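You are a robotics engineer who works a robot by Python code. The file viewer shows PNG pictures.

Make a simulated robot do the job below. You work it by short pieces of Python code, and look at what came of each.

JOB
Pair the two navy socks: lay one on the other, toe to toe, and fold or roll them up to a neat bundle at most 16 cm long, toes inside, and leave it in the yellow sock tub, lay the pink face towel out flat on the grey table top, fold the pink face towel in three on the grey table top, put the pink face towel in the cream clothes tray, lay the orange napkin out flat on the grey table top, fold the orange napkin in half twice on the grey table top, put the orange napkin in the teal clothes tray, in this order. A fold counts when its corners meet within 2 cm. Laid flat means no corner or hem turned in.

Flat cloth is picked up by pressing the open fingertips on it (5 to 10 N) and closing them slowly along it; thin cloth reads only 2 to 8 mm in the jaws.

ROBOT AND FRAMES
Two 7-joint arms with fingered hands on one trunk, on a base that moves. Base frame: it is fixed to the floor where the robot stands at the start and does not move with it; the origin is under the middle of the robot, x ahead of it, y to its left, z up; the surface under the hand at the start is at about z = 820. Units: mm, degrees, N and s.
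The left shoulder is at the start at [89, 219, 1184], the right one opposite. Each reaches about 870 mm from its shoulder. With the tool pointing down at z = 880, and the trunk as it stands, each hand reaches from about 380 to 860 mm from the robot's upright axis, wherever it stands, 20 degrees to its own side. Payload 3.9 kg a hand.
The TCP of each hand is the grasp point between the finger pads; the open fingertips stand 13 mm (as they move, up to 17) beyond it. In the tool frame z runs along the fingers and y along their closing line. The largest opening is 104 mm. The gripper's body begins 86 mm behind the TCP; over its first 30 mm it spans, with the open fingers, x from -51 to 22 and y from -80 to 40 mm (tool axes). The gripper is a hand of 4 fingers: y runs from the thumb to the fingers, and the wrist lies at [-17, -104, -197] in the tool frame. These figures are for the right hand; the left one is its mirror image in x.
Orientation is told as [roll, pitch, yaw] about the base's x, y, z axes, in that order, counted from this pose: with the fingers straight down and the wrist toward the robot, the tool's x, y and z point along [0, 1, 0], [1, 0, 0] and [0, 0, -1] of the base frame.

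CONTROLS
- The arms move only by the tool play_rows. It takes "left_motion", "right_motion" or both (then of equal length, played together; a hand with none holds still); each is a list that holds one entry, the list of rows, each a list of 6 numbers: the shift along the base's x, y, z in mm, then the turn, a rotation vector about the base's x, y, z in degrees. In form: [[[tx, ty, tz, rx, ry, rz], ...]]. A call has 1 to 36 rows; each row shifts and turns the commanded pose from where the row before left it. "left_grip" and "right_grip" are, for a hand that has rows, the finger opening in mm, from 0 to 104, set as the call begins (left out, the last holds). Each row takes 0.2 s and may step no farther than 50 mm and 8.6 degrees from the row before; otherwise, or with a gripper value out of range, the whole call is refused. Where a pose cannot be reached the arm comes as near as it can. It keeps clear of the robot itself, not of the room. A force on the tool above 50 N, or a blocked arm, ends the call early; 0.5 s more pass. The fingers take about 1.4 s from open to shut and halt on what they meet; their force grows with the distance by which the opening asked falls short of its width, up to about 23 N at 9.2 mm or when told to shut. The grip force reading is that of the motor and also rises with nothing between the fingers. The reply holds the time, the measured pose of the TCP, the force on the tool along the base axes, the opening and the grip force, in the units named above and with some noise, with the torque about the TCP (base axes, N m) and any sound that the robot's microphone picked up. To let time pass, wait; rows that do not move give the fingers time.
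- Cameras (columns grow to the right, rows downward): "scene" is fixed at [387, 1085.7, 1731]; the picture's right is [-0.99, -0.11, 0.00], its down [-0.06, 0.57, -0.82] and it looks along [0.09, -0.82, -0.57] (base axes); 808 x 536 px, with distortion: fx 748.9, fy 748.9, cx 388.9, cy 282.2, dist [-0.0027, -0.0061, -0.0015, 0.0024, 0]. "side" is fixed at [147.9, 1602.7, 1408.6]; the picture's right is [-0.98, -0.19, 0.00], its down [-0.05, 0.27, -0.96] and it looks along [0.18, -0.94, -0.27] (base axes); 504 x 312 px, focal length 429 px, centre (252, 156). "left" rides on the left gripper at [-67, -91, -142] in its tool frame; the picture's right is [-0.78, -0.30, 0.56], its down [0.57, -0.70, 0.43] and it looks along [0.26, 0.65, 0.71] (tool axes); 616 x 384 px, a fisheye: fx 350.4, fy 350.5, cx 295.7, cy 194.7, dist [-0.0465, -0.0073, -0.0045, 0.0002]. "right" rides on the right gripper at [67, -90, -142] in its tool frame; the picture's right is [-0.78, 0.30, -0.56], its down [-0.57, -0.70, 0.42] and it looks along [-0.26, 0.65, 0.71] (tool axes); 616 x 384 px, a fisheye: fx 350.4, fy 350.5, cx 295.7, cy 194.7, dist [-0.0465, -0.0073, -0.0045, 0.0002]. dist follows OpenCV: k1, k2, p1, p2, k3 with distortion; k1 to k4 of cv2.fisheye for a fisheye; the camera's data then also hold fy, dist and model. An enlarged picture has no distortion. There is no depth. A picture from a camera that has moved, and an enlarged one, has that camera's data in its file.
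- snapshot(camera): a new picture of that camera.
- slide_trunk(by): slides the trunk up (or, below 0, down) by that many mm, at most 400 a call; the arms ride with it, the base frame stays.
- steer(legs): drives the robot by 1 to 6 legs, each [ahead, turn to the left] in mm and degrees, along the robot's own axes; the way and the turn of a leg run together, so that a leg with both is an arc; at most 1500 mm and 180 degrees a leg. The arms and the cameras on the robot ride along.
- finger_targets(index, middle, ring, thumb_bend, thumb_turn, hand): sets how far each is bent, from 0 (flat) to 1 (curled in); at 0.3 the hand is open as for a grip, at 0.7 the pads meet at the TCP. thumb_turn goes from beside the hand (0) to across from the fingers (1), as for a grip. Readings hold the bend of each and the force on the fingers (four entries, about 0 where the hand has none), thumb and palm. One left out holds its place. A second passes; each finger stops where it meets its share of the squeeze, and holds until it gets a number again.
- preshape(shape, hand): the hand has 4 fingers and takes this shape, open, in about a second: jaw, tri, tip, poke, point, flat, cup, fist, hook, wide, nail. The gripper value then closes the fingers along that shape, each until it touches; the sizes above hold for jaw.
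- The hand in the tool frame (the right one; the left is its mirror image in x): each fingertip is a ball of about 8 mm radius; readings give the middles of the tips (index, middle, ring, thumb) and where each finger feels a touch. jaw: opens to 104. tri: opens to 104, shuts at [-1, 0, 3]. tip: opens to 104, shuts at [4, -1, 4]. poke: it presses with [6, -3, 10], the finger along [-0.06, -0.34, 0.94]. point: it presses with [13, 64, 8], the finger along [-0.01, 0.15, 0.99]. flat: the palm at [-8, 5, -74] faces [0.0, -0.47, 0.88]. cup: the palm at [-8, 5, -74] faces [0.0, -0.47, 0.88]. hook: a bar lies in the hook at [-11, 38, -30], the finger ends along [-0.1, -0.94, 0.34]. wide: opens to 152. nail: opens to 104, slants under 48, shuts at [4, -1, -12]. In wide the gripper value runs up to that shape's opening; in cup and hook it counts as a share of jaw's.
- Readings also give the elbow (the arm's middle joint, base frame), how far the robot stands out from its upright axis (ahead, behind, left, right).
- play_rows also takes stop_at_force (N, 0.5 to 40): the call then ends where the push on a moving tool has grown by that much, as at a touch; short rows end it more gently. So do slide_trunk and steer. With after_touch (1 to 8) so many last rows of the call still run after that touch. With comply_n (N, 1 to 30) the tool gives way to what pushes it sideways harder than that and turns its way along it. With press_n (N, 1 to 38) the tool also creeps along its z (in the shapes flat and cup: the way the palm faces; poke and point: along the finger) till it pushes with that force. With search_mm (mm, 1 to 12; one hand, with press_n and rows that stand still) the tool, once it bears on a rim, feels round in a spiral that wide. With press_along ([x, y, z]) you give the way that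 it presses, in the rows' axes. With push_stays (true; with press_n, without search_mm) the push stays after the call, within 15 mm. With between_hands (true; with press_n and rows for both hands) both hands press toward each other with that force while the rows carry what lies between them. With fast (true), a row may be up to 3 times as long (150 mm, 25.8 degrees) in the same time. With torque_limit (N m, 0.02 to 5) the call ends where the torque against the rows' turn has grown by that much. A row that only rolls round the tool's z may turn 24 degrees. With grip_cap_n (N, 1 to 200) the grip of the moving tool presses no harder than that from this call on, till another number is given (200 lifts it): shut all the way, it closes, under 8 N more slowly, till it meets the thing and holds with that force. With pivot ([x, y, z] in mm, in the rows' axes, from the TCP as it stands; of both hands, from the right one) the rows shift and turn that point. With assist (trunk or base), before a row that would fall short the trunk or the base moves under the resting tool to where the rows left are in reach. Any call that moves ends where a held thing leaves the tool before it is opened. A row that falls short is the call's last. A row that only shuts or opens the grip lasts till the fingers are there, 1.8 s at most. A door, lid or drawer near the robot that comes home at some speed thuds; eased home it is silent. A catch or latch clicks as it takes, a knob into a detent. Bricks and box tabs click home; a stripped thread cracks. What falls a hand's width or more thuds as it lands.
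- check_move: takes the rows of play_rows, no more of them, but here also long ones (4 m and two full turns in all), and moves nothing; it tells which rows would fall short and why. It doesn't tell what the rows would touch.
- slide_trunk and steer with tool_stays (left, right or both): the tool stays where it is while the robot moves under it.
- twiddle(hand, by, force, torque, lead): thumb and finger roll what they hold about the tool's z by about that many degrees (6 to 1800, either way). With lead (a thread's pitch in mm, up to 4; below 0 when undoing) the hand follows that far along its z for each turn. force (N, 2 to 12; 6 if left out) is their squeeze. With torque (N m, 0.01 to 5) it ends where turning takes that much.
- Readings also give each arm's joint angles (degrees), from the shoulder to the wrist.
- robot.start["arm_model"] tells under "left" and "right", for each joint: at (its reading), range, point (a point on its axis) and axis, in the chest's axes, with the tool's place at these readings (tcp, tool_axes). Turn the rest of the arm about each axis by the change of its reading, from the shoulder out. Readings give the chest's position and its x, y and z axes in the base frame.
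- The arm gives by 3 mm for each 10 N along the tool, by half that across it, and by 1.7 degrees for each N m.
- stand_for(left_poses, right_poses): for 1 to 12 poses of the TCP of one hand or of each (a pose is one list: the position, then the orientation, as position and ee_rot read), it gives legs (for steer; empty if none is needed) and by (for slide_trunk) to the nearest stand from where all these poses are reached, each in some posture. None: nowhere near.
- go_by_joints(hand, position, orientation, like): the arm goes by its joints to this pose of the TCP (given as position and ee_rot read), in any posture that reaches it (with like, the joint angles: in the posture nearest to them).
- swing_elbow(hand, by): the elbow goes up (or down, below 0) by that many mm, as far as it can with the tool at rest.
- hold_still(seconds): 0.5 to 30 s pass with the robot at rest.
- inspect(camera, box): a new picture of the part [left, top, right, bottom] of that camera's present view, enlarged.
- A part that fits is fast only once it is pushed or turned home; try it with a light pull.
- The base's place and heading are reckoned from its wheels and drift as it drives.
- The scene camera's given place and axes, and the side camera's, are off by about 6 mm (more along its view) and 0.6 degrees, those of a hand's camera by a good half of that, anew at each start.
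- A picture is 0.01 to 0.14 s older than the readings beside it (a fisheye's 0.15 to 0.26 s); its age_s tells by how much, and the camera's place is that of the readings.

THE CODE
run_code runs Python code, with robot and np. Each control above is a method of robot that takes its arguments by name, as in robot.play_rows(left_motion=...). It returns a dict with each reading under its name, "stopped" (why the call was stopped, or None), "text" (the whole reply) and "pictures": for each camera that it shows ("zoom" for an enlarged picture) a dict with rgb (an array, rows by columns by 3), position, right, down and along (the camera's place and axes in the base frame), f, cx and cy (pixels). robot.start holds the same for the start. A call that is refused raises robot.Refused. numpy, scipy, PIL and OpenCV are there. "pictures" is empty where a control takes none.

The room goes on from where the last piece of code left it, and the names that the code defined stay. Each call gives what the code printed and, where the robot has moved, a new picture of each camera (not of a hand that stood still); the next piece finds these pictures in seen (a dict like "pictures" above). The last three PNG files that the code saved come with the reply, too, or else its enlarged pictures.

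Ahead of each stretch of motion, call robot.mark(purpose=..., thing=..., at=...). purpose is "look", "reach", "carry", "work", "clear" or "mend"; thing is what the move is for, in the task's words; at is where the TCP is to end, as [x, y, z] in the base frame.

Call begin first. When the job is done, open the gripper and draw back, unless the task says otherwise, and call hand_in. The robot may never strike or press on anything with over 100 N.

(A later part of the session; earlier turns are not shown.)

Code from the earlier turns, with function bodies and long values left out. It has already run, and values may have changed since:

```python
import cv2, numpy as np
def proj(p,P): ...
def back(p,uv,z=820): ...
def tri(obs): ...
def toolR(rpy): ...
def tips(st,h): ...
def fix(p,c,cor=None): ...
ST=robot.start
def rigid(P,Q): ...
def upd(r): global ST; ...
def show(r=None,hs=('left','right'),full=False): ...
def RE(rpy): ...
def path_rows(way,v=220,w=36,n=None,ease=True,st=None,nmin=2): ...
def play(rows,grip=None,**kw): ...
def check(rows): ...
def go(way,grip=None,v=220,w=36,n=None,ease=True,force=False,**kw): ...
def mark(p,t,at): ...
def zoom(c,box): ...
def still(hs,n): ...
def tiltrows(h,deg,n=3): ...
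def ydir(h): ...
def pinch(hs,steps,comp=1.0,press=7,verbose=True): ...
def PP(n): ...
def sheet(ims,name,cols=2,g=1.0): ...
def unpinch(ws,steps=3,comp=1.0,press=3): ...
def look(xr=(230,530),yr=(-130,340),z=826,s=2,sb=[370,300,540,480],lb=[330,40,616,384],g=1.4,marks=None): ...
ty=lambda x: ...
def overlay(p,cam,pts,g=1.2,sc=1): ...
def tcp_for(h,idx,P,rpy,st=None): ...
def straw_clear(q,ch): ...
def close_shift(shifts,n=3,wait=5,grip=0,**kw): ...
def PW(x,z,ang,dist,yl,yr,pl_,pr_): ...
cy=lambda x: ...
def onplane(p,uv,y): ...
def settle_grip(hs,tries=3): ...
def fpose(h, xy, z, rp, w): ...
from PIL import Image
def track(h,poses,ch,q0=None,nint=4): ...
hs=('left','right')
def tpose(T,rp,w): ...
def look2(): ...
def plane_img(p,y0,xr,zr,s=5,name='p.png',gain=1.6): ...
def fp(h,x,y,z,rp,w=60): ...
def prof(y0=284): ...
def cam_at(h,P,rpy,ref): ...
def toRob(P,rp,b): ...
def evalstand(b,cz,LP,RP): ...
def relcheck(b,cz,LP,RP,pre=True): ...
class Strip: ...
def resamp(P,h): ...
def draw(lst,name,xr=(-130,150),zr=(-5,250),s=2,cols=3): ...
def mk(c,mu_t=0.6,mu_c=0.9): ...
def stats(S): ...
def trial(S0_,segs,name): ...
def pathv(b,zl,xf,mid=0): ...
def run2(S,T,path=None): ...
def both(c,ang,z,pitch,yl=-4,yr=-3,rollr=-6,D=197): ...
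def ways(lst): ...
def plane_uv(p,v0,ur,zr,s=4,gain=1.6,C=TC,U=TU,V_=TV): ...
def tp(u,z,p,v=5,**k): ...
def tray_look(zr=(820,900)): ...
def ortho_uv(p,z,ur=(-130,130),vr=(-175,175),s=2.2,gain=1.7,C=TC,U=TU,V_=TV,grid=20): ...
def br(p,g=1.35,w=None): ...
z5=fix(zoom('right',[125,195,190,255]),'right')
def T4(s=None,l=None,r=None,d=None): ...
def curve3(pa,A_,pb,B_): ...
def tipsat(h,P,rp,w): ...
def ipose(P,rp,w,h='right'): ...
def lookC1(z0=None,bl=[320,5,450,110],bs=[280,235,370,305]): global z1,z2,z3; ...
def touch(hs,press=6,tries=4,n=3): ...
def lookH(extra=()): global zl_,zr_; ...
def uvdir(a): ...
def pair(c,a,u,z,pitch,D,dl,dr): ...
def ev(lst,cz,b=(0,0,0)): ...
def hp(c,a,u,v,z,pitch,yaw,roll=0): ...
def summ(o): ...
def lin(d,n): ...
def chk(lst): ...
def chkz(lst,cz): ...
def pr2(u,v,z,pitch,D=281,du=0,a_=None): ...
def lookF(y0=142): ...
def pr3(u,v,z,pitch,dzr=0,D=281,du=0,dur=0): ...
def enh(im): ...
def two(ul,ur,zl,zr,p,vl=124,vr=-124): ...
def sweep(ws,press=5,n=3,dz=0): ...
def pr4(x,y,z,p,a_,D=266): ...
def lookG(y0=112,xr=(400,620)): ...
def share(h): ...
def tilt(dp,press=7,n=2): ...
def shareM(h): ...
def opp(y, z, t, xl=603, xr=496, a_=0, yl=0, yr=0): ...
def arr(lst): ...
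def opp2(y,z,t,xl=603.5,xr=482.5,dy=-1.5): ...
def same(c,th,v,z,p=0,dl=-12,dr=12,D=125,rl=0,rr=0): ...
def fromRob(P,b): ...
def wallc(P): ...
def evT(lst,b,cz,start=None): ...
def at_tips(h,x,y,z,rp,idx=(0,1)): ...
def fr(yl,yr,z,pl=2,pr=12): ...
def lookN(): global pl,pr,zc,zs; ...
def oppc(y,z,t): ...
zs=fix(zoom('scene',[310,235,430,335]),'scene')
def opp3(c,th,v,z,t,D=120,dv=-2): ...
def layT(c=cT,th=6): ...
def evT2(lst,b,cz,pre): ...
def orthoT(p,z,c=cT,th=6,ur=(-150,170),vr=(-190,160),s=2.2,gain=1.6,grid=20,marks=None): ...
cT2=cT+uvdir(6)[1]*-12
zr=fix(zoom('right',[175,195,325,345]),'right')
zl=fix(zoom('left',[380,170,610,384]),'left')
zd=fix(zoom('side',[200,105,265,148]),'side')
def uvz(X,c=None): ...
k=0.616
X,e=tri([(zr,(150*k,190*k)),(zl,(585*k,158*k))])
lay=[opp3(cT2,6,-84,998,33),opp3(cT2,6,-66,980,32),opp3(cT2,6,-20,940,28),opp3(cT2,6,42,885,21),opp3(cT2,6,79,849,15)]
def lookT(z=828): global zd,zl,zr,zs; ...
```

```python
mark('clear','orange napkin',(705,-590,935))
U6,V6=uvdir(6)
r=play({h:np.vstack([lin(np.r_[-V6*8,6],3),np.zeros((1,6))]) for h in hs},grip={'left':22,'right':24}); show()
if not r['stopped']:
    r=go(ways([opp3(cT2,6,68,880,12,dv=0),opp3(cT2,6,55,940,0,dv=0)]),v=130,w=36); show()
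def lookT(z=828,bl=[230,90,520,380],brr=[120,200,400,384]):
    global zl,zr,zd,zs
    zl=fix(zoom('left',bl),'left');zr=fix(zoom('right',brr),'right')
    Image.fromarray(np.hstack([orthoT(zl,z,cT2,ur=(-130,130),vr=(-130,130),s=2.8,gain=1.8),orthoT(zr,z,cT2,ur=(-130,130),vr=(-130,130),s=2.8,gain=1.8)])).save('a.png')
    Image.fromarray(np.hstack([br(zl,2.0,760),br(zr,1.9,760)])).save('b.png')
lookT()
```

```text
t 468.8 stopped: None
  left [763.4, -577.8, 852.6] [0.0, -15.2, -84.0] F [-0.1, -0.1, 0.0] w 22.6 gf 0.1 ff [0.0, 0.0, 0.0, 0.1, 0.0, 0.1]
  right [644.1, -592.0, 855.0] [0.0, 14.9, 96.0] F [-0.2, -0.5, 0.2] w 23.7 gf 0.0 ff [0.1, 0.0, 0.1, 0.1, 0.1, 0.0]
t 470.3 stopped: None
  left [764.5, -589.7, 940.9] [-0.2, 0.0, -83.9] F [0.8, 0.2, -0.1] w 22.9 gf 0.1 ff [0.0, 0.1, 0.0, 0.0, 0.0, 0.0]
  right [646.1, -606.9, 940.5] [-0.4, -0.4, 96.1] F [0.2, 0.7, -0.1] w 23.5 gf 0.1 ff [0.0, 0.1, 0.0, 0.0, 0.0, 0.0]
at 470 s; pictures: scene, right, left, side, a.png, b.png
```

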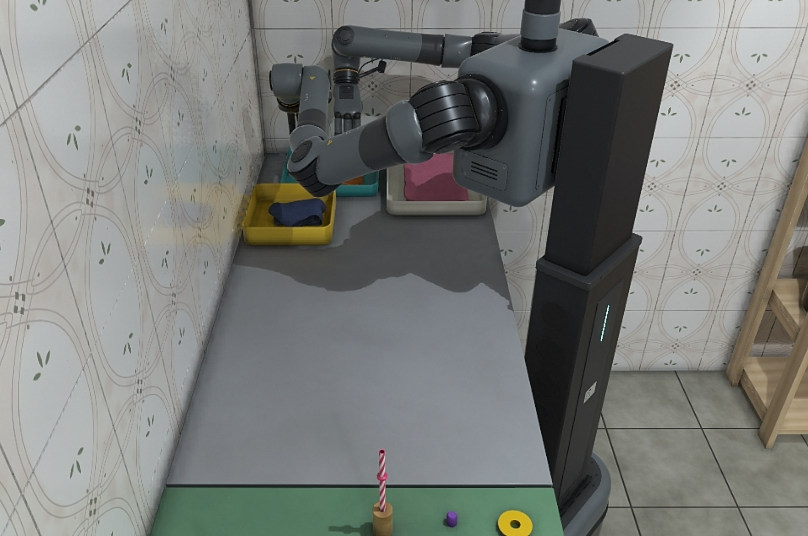

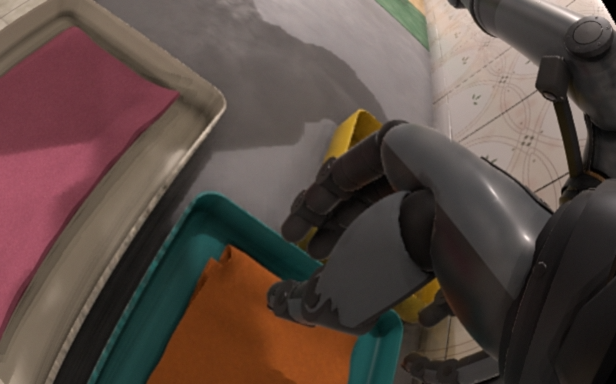

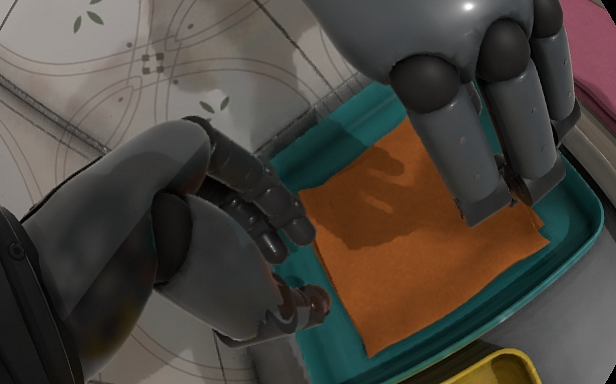

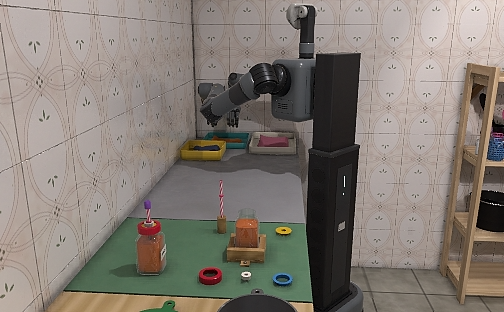

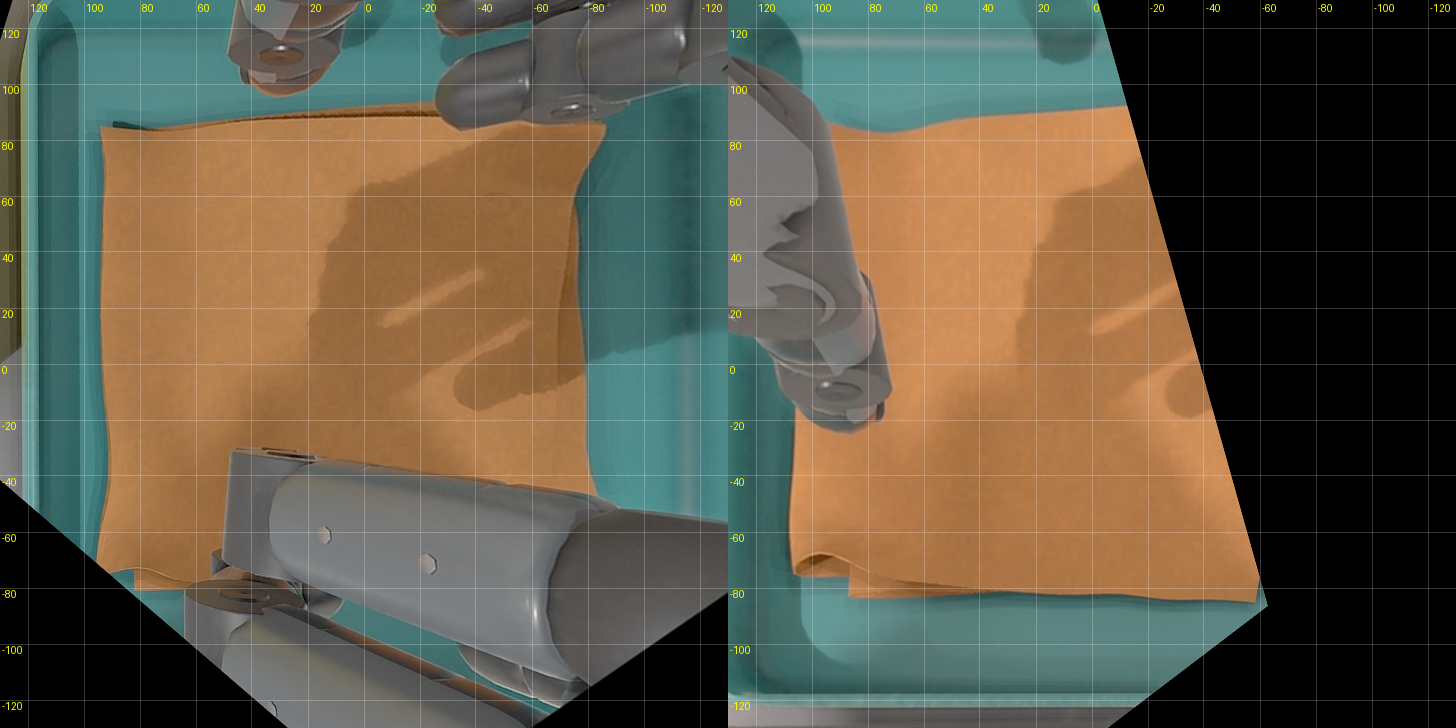

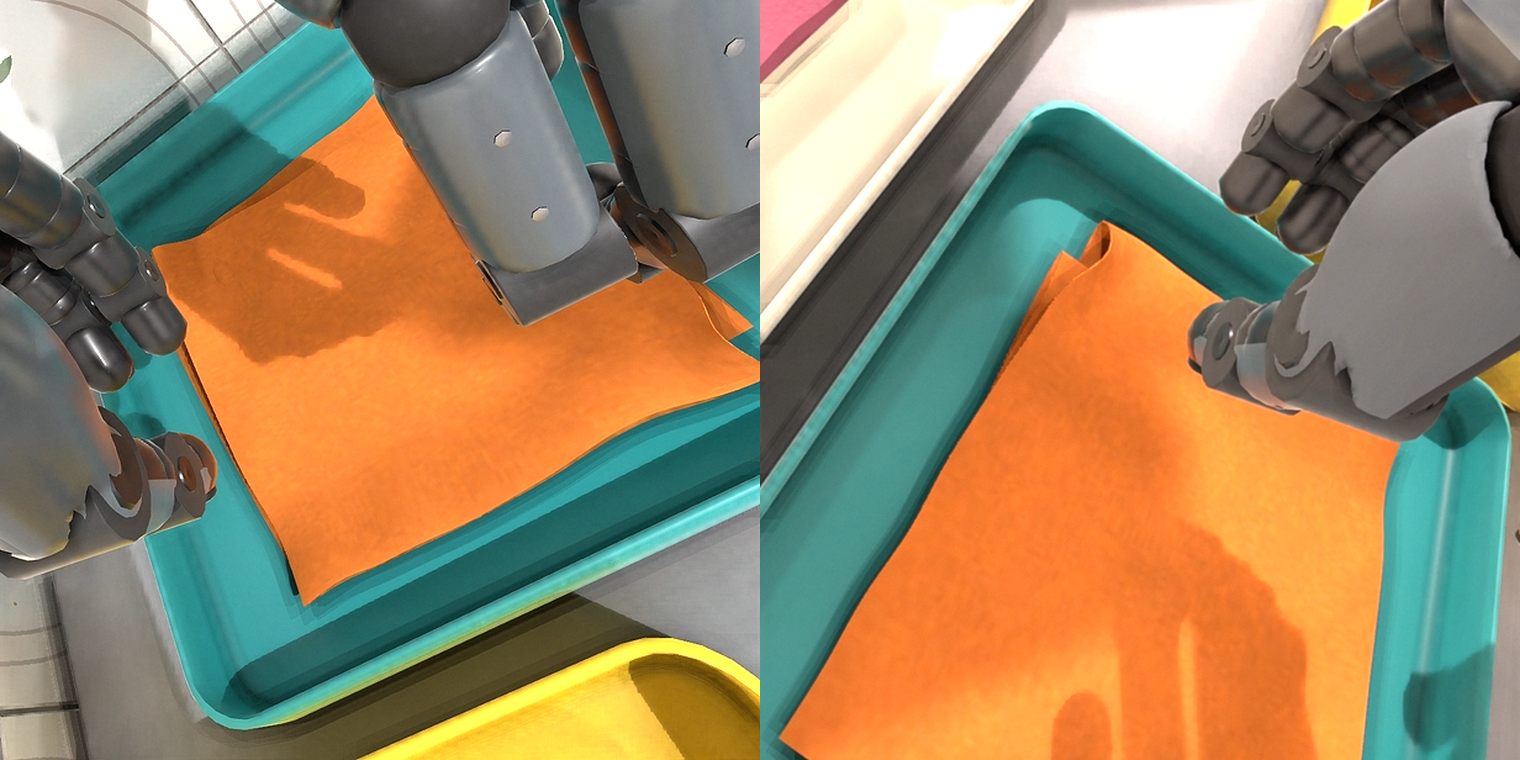

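```python
z1=fix(zoom('right',[20,350,260,384]),'right');z2=fix(zoom('left',[270,160,370,260]),'left')
Image.fromarray(np.hstack([br(z1,2.0,800),br(z2,2.3,800)])).save('b.png')
Image.fromarray(orthoT(z1,828,cT2,ur=(-125,0),vr=(-125,30),s=6,gain=1.8,grid=10)).save('a.png')
zd=fix(zoom('side',[198,122,256,150]),'side');zs=fix(zoom('scene',[275,135,385,205]),'scene')
Image.fromarray(np.vstack([br(zd,1.6,900),br(zs,1.7,900)])).save('c.png')
```

```text
at 470 s; pictures: b.png, a.png, c.png
```

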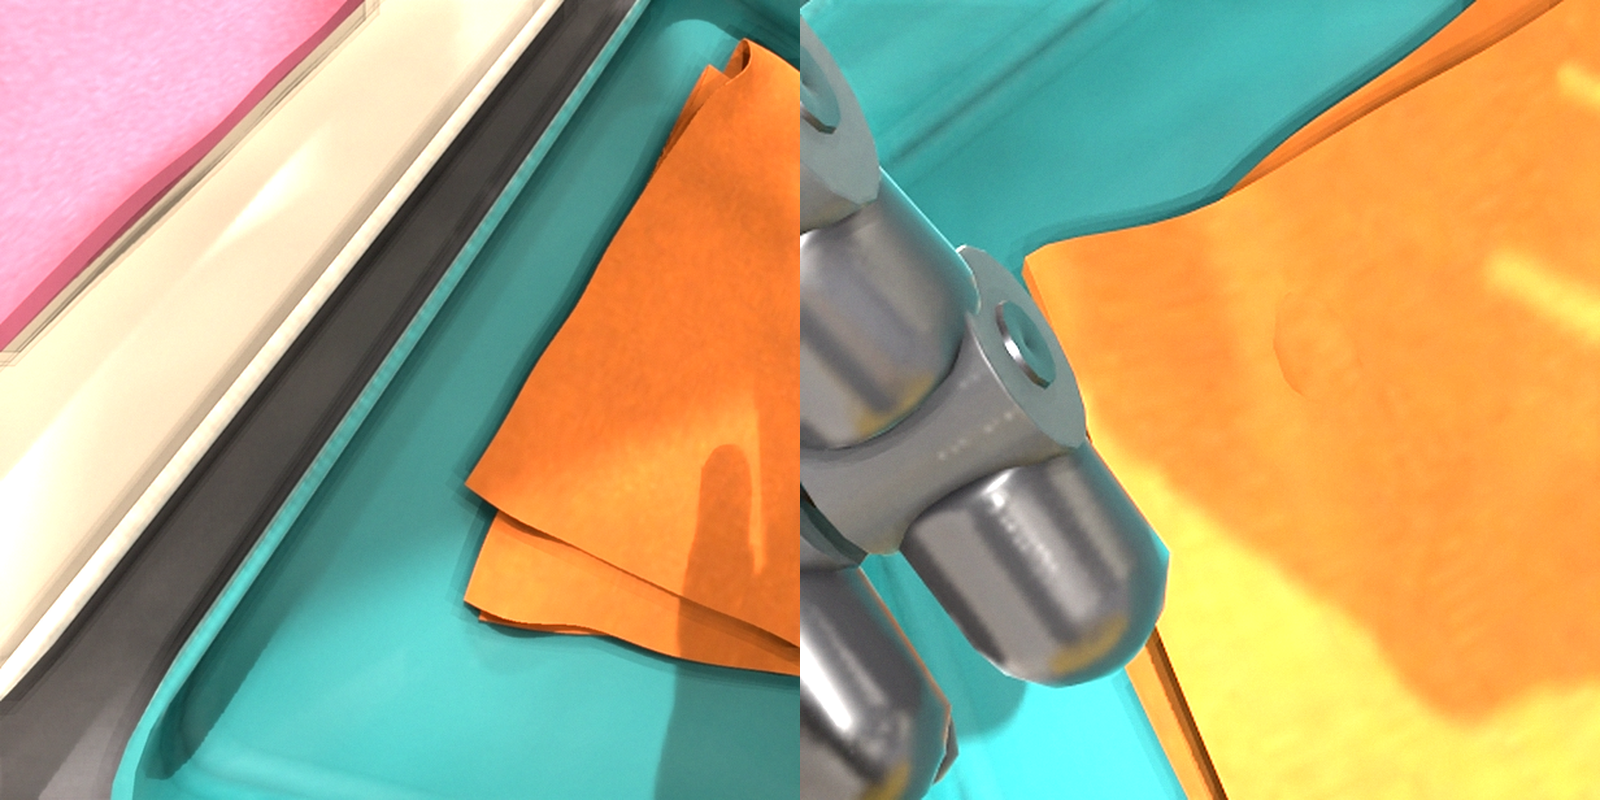

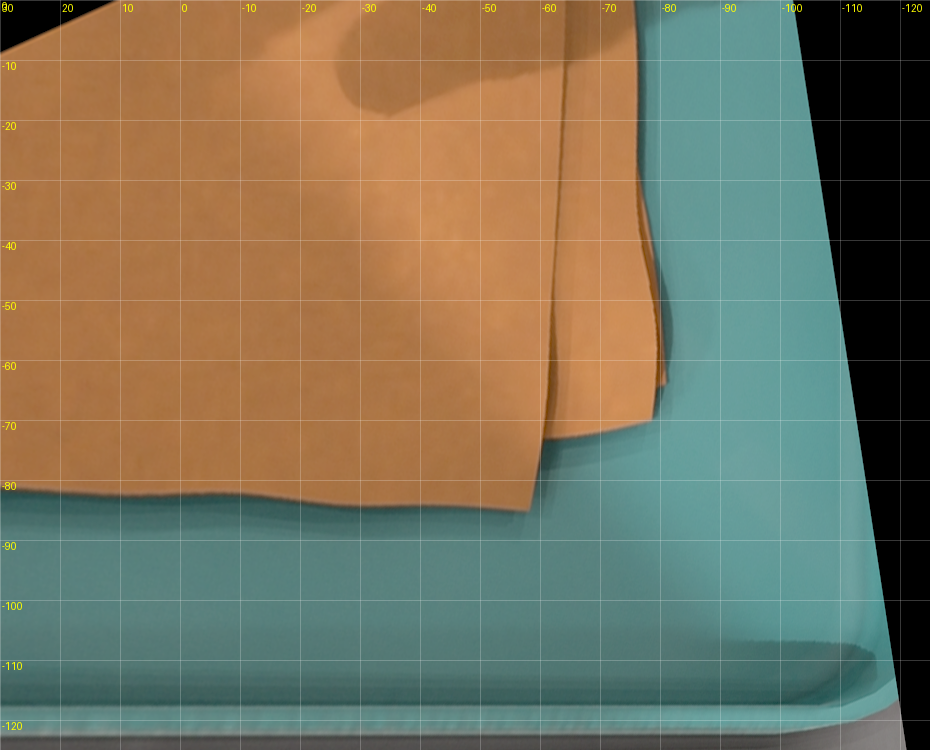

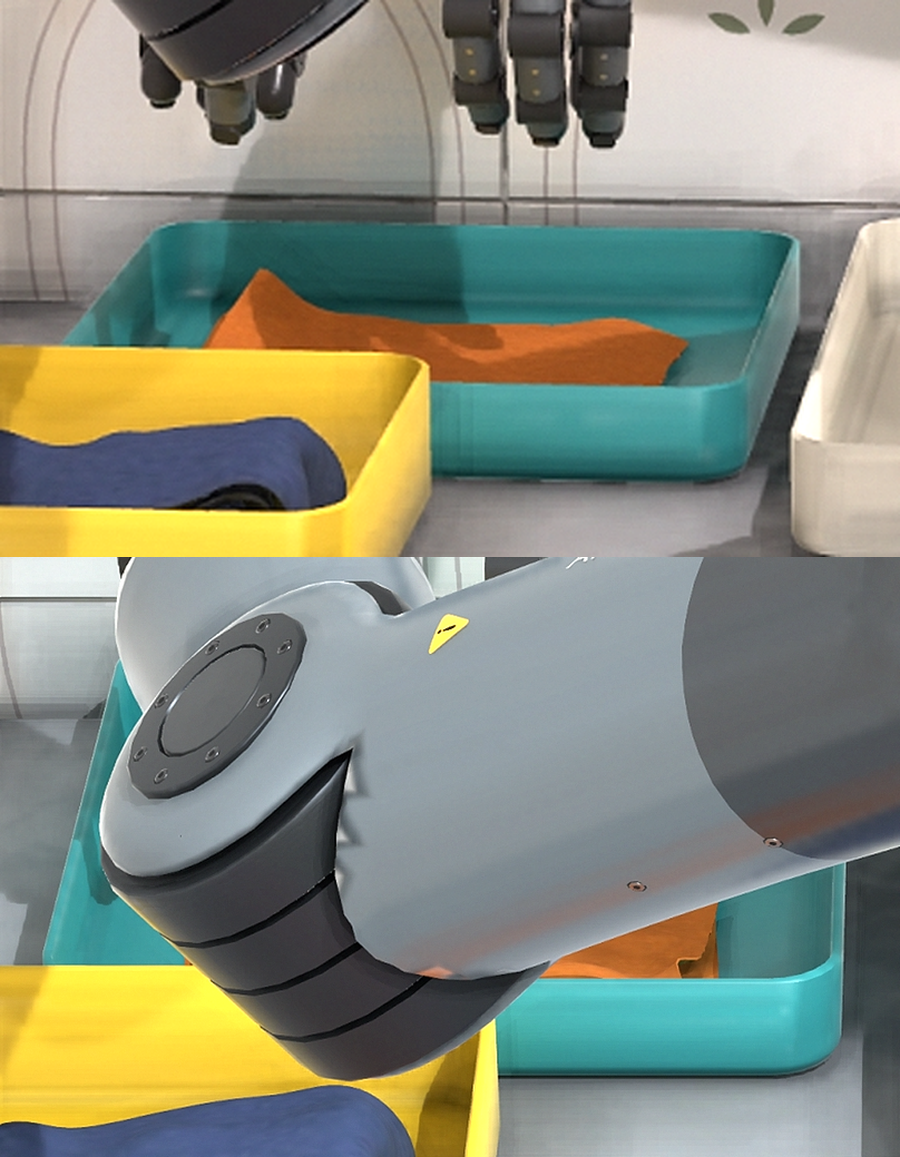

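```python
z1=fix(zoom('right',[190,230,250,290]),'right');z2=fix(zoom('right',[130,380,470,384]),'right');z3=fix(zoom('left',[505,200,565,260]),'left');z4=fix(zoom('scene',[350,170,374,186]),'scene')
Image.fromarray(np.hstack([br(z1,2.1,750),br(z3,2.3,750)])).save('a.png')
Image.fromarray(np.hstack([br(z2,2.0,800)[:,:],np.pad(br(z4,1.8,800),((0,800-br(z4,1.8,800).shape[0]),(0,0),(0,0)))])).save('b.png')
Image.fromarray(np.hstack([orthoT(z1,828,cT2,ur=(-100,-45),vr=(45,115),s=10,gain=1.8,grid=10),orthoT(z3,828,cT2,ur=(-100,-45),vr=(45,115),s=10,gain=1.8,grid=10)])).save('c.png')
print(uvz(z1['position']),uvz(z3['position']))
```

```text
[-131.2  -40.1 1087. ] [  -4.8  145.8 1081.5]
at 470 s; pictures: a.png, b.png, c.png
```

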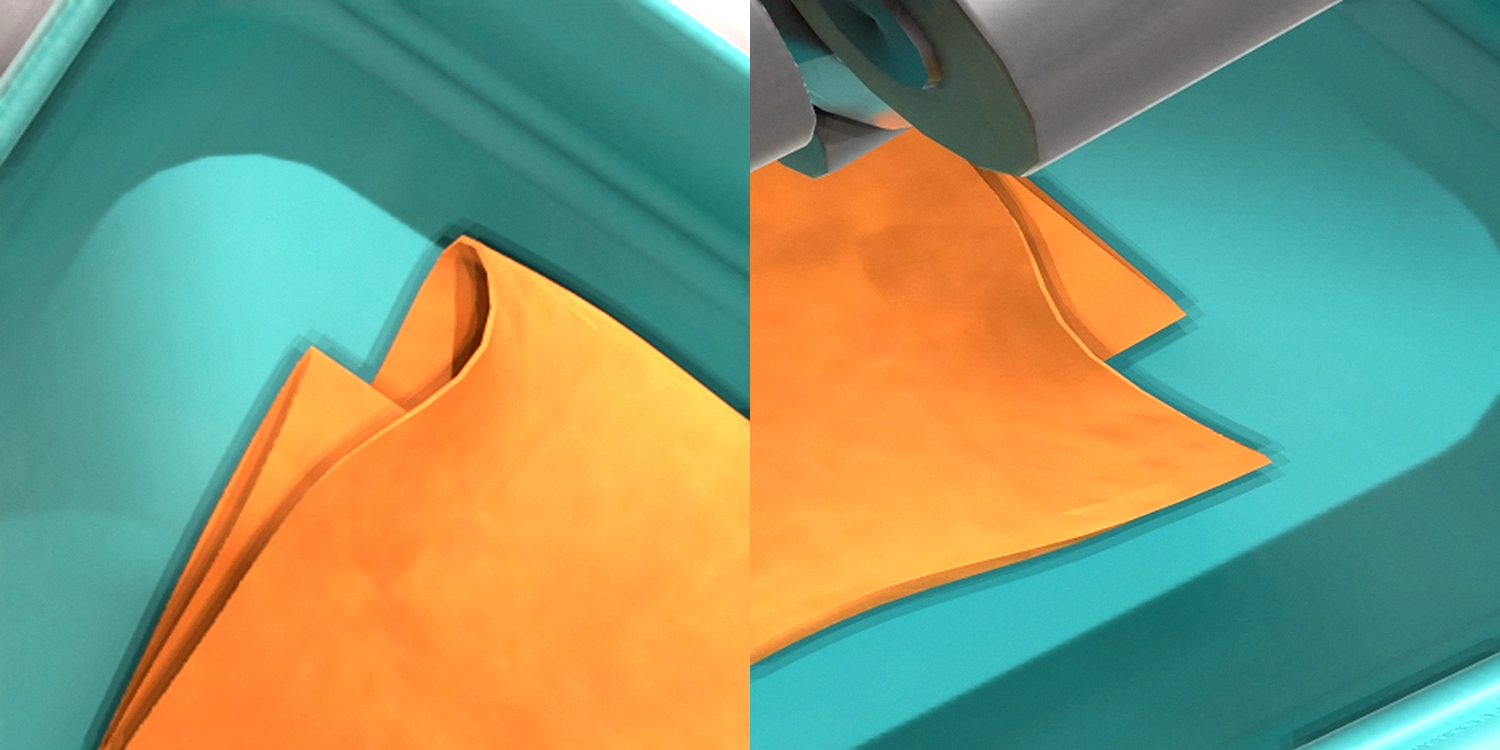

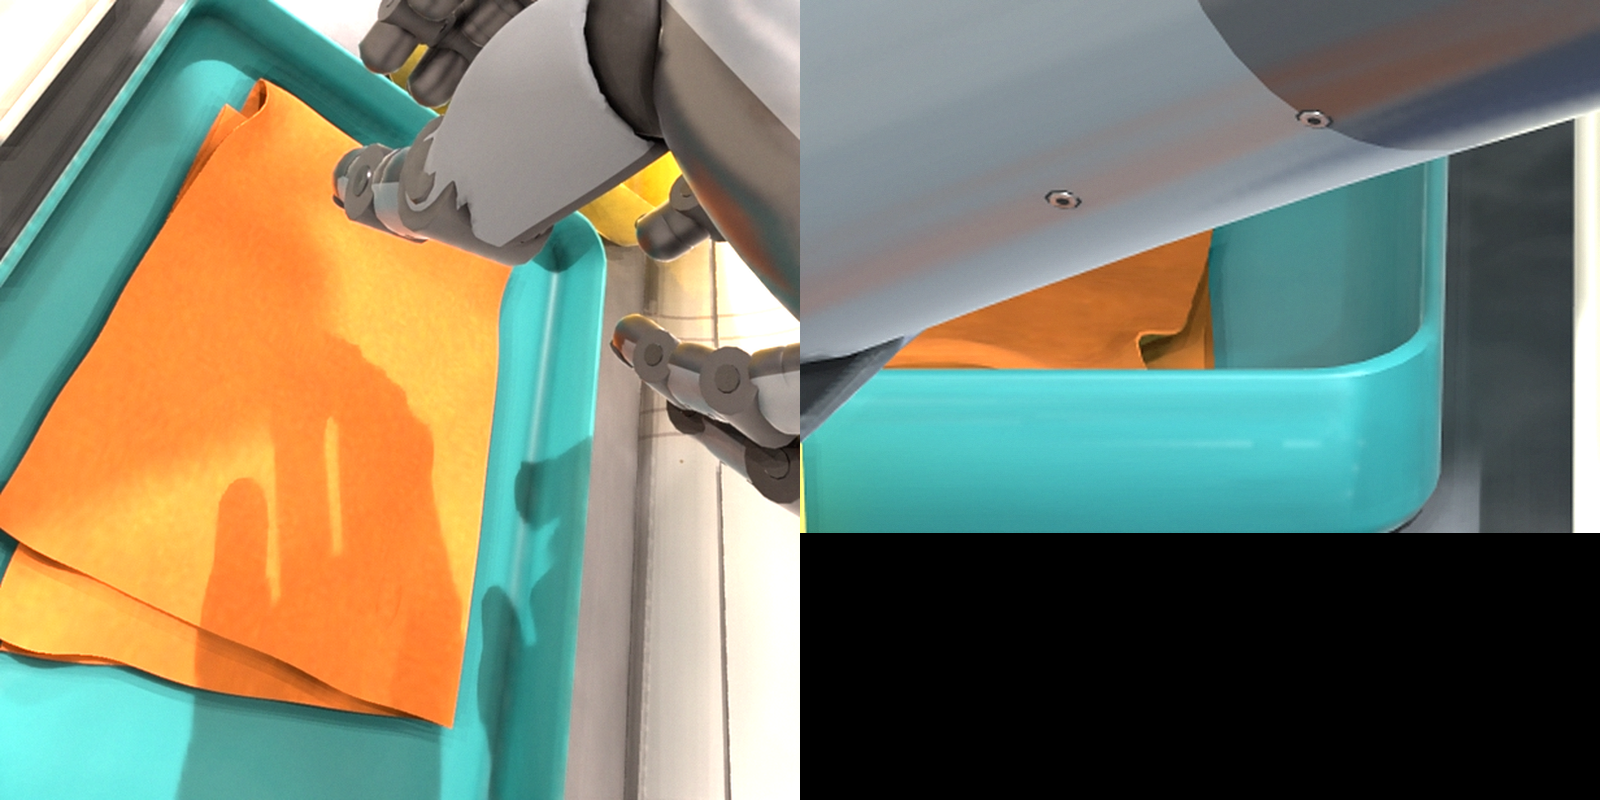

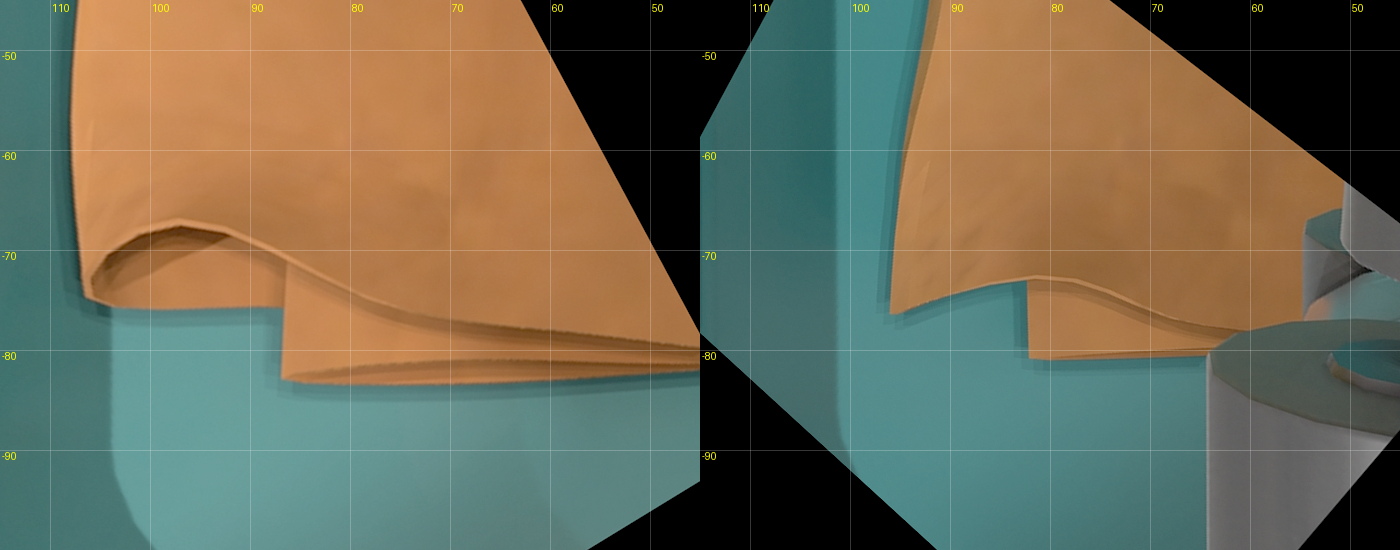

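```python
def W3(u,v,z): return np.r_[cT2+U6*u+V6*v,z]
def thumb_pose(u,v,z,rp,T=None):
    T=np.array(ST['right_fingertips'][3]) if T is None else np.array(T,float)
    return (W3(u,v,z)-toolR(rp)@T,rp)
rpR=(-8,-20,96)
wy=[thumb_pose(-80,66,890,(-5,-13,96),[0,-53,2]),thumb_pose(-81.5,79,851,rpR,[0,-53,2])]
print([ (uvz(p[0])) for p in wy],[uvz(t) for t in tipsat('right',wy[1][0],rpR,90)])
mark('mend','inner corners of the orange napkin',wy[1][0])
r=go({'right':wy},grip={'right':90},v=110,w=30); show(hs=('right',),full=True)
print([uvz(t).tolist() for t in tips(ST,'right')])
def lookC(z=829):
    global z1,z3
    pr=fix(robot.snapshot(camera='right')['pictures']['right'],'right');c=proj(pr,W3(-80,85,830)[None])[0]
    z1=fix(zoom('right',[max(c[0]-60,0),max(c[1]-60,0),c[0]+60,min(c[1]+60,384)]),'right');z3=fix(zoom('left',[495,190,575,270]),'left')
    Image.fromarray(np.hstack([br(z1,2.0,750),br(z3,2.3,750)])).save('a.png')
    Image.fromarray(np.hstack([orthoT(z1,z,cT2,ur=(-105,-45),vr=(45,120),s=10,gain=1.8,grid=10),orthoT(z3,z,cT2,ur=(-105,-45),vr=(45,120),s=10,gain=1.8,grid=10)])).save('c.png')
lookC()
```

```text
[array([-80.2, 117.2, 903.9]), array([-81.8, 128.1, 871. ])] [array([-91.2, 179.7, 884.1]), array([-70.4, 178.8, 886.8]), array([-49.1, 176.3, 893.4]), array([-81.4,  79.4, 850.1])]
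t 472.2 stopped: None
  right [616.4, -533.2, 871.4] [-7.7, -19.5, 95.7] F [-0.2, 0.4, 0.5] w 92.0 gf 0.0 ff [0.0, 0.1, 0.0, 0.0, 0.1, 0.1]
     q [47.7, 32.6, -44.7, 71.5, 112.2, -87.9, -97.2] elbow [278.9, -645.5, 1091.3] tips [[11.5, 53.3, 3.6], [-10.7, 53.3, 3.5], [-33.9, 52.8, 0.5], [-0.6, -54.5, 3.2]]
[[-92.4, 182.0, 884.4], [-70.4, 180.9, 887.3], [-47.8, 178.2, 892.8], [-81.0, 79.6, 850.3]]
at 472 s; pictures: scene, right, side, a.png, c.png
```

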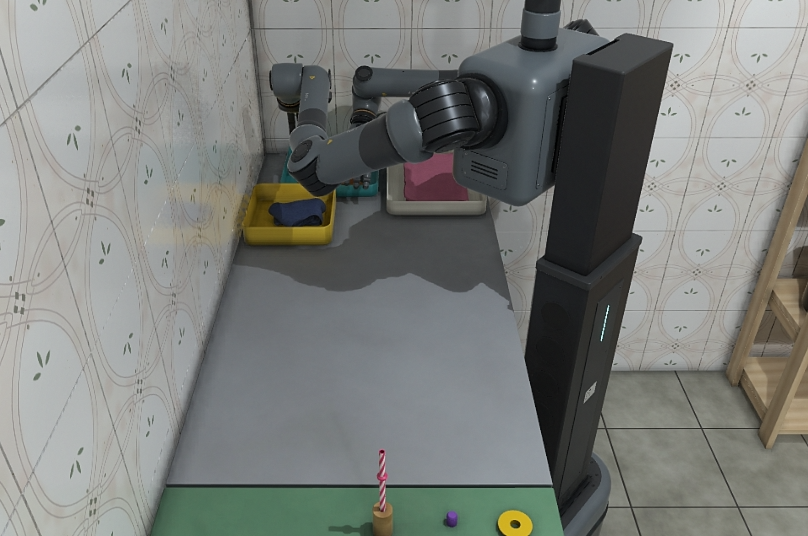

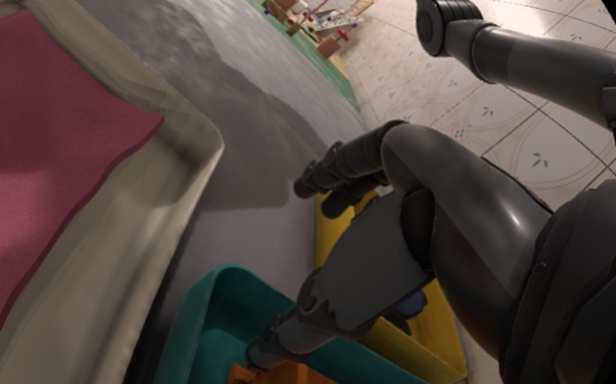

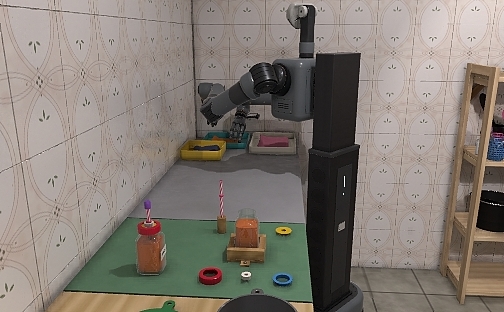

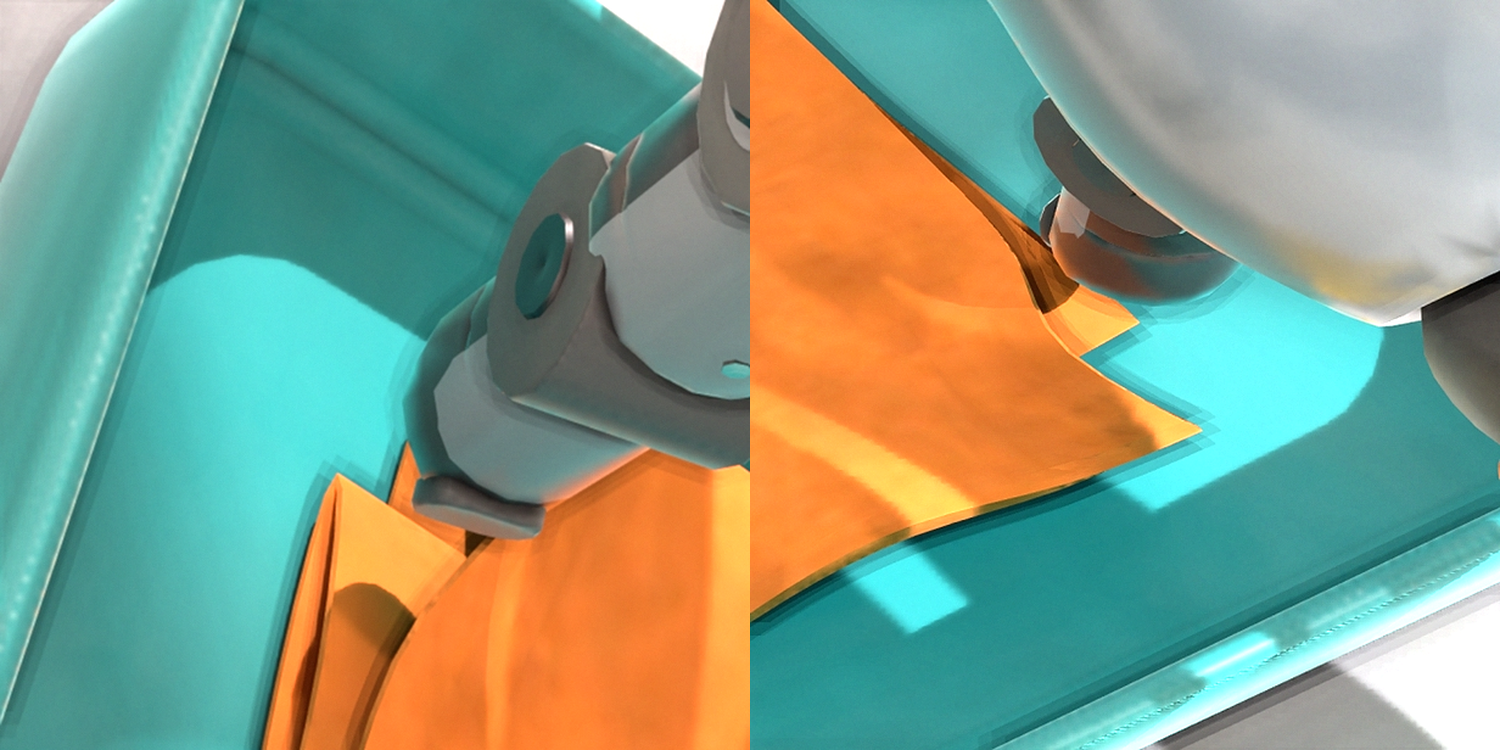

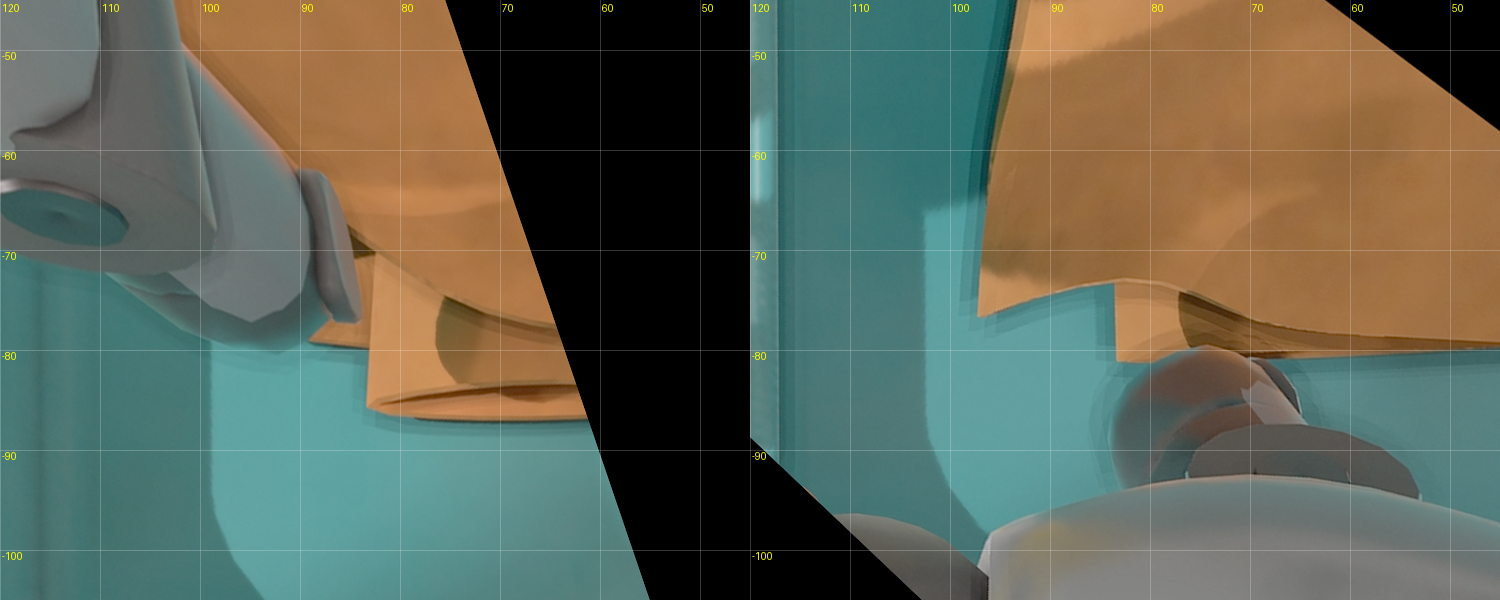

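```python
d=np.r_[U6*0.3+V6*-2.5,-14]
r=play({'right':lin(d,2)}); 
for k in range(4):
    r=play(still(('right',),2),press_n=3,press_along=[0,0,-1])
    if ST['right_contact_force'][2]>1.8: break
show(hs=('right',)); print(uvz(tips(ST,'right')[3]))
r=play({'right':lin(np.r_[V6*9,0],3)},press_n=3,press_along=[0,0,-1]); show(hs=('right',)); print(uvz(tips(ST,'right')[3]))
def lookC(z=826):
    global z1,z3,z5
    pr=fix(robot.snapshot(camera='right')['pictures']['right'],'right');c=proj(pr,W3(-80,85,830)[None])[0]
    z1=fix(zoom('right',[max(c[0]-70,0),min(max(c[1]-70,0),370),c[0]+70,min(c[1]+70,384)]),'right');z3=fix(zoom('left',[495,190,575,270]),'left')
    z5=fix(zoom('left',[280,60,520,300]),'left')
    Image.fromarray(np.hstack([br(z1,2.0,750),br(z3,2.3,750)])).save('a.png')
    Image.fromarray(np.hstack([orthoT(z1,z,cT2,ur=(-105,-45),vr=(45,120),s=8,gain=1.8,grid=10),orthoT(z3,z,cT2,ur=(-105,-45),vr=(45,120),s=8,gain=1.8,grid=10)])).save('c.png')
    Image.fromarray(orthoT(z5,828,cT2,ur=(-110,110),vr=(-110,120),s=4,gain=1.8,grid=10)).save('b.png')
lookC()
```

```text
t 474.4 stopped: None
  right [616.7, -537.1, 853.5] [-7.7, -19.3, 95.6] F [-0.6, 0.3, 5.2] w 91.9 gf 0.0 ff [0.0, 0.0, 0.1, 0.0, 0.5, 0.0]
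[-81.7  75.9 833. ]
t 475.4 stopped: None
  right [615.5, -528.7, 855.2] [-7.7, -19.4, 95.6] F [0.7, -0.1, 3.1] w 90.6 gf 0.0 ff [0.0, 0.0, 0.0, 0.0, 0.4, 0.0]
[-81.2  84.4 834.4]
at 475 s; pictures: scene, right, side, a.png, c.png, b.png
```

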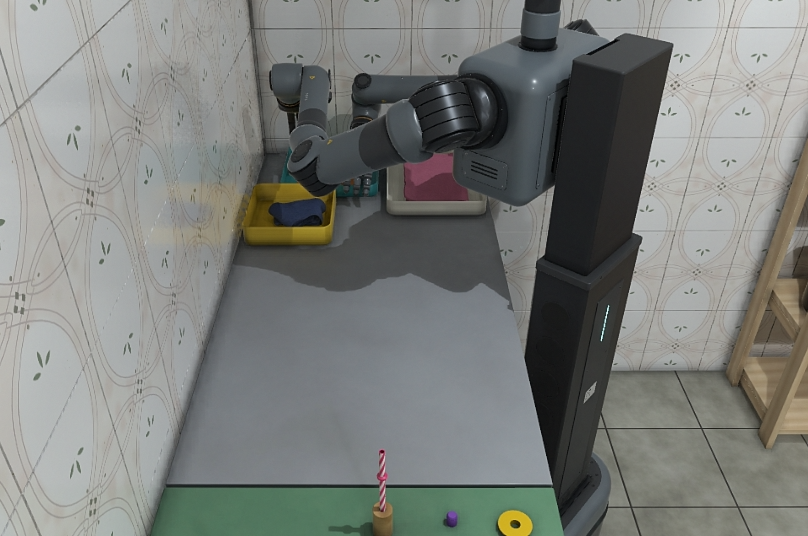

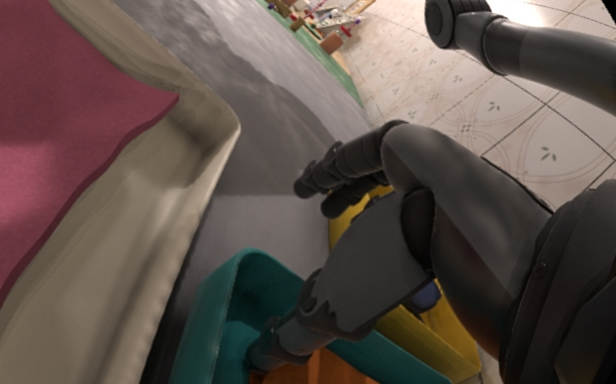

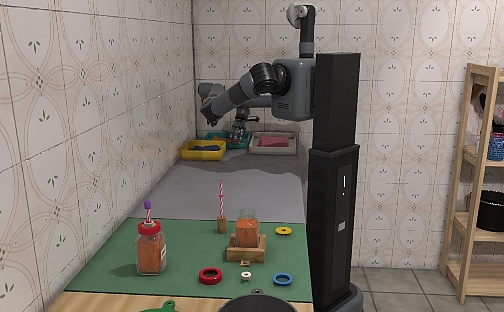

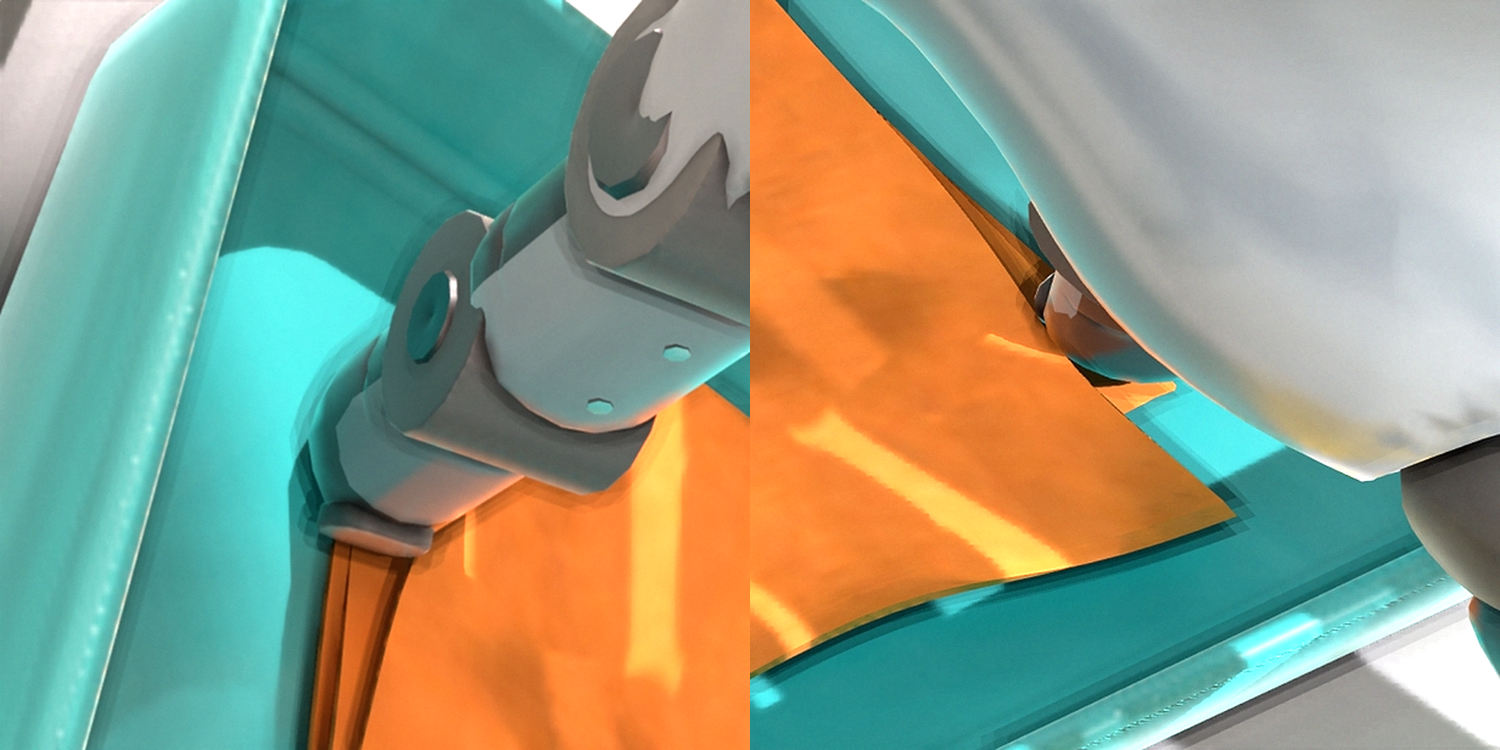

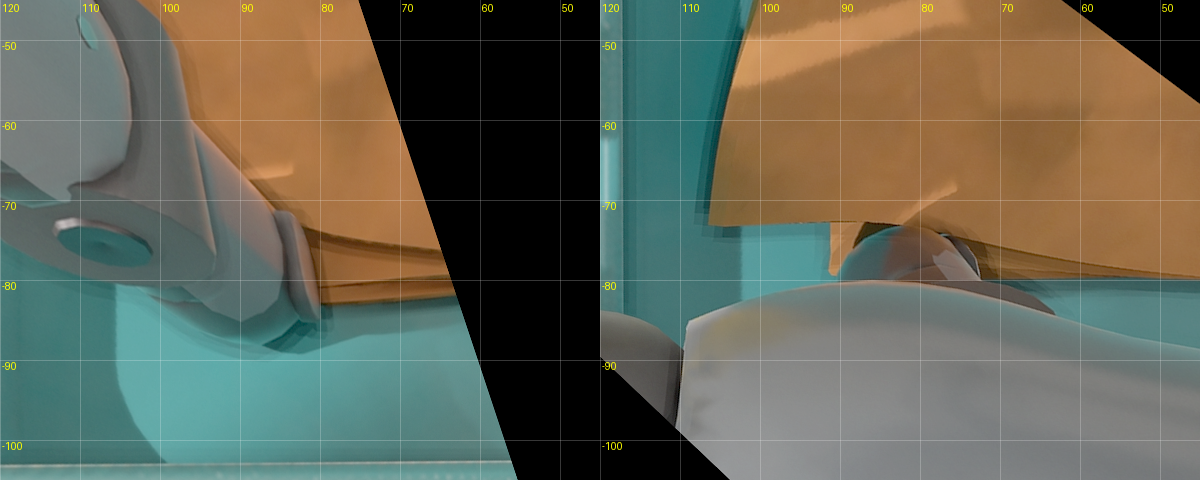

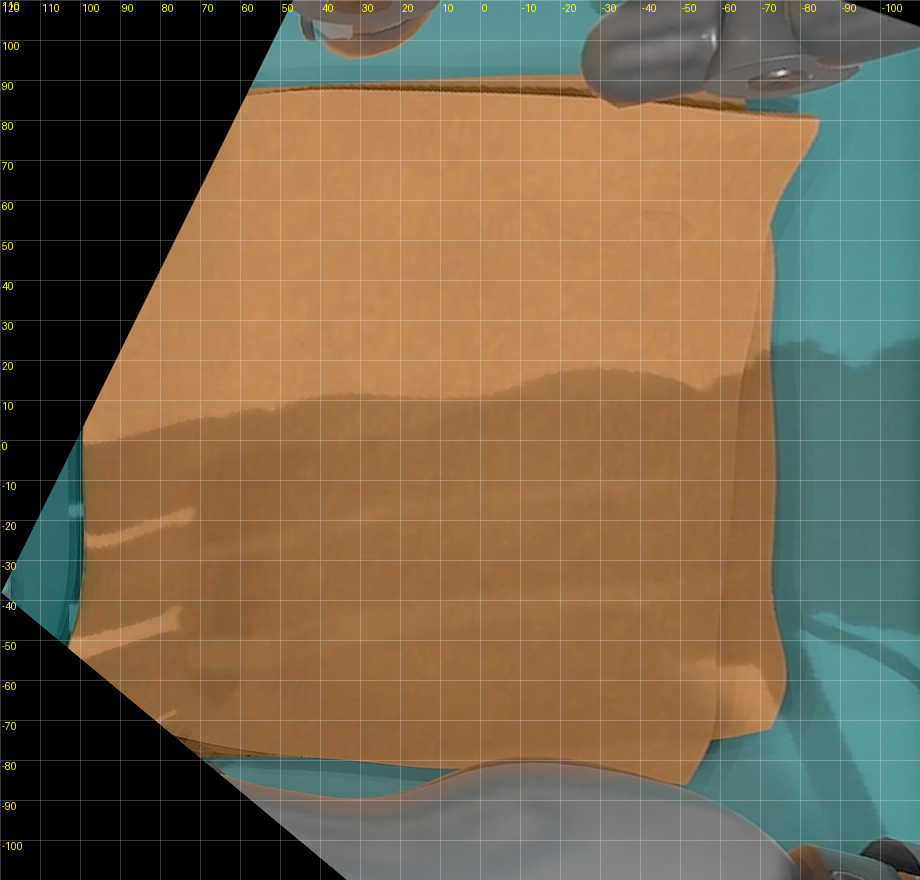

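```python
r=play({'right':lin(np.r_[V6*8-U6*1.5,0],3)},press_n=2.5,press_along=[0,0,-1]); show(hs=('right',)); print(uvz(tips(ST,'right')[3]))
lookC()
```

```text
t 476.5 stopped: None
  right [612.4, -521.5, 854.8] [-7.8, -19.4, 95.6] F [1.3, -1.5, 2.6] w 90.6 gf 0.0 ff [0.0, 0.0, 0.1, 0.1, 0.7, 0.0]
[-84.4  91.7 834.1]
at 476 s; pictures: scene, right, side, a.png, c.png, b.png
```

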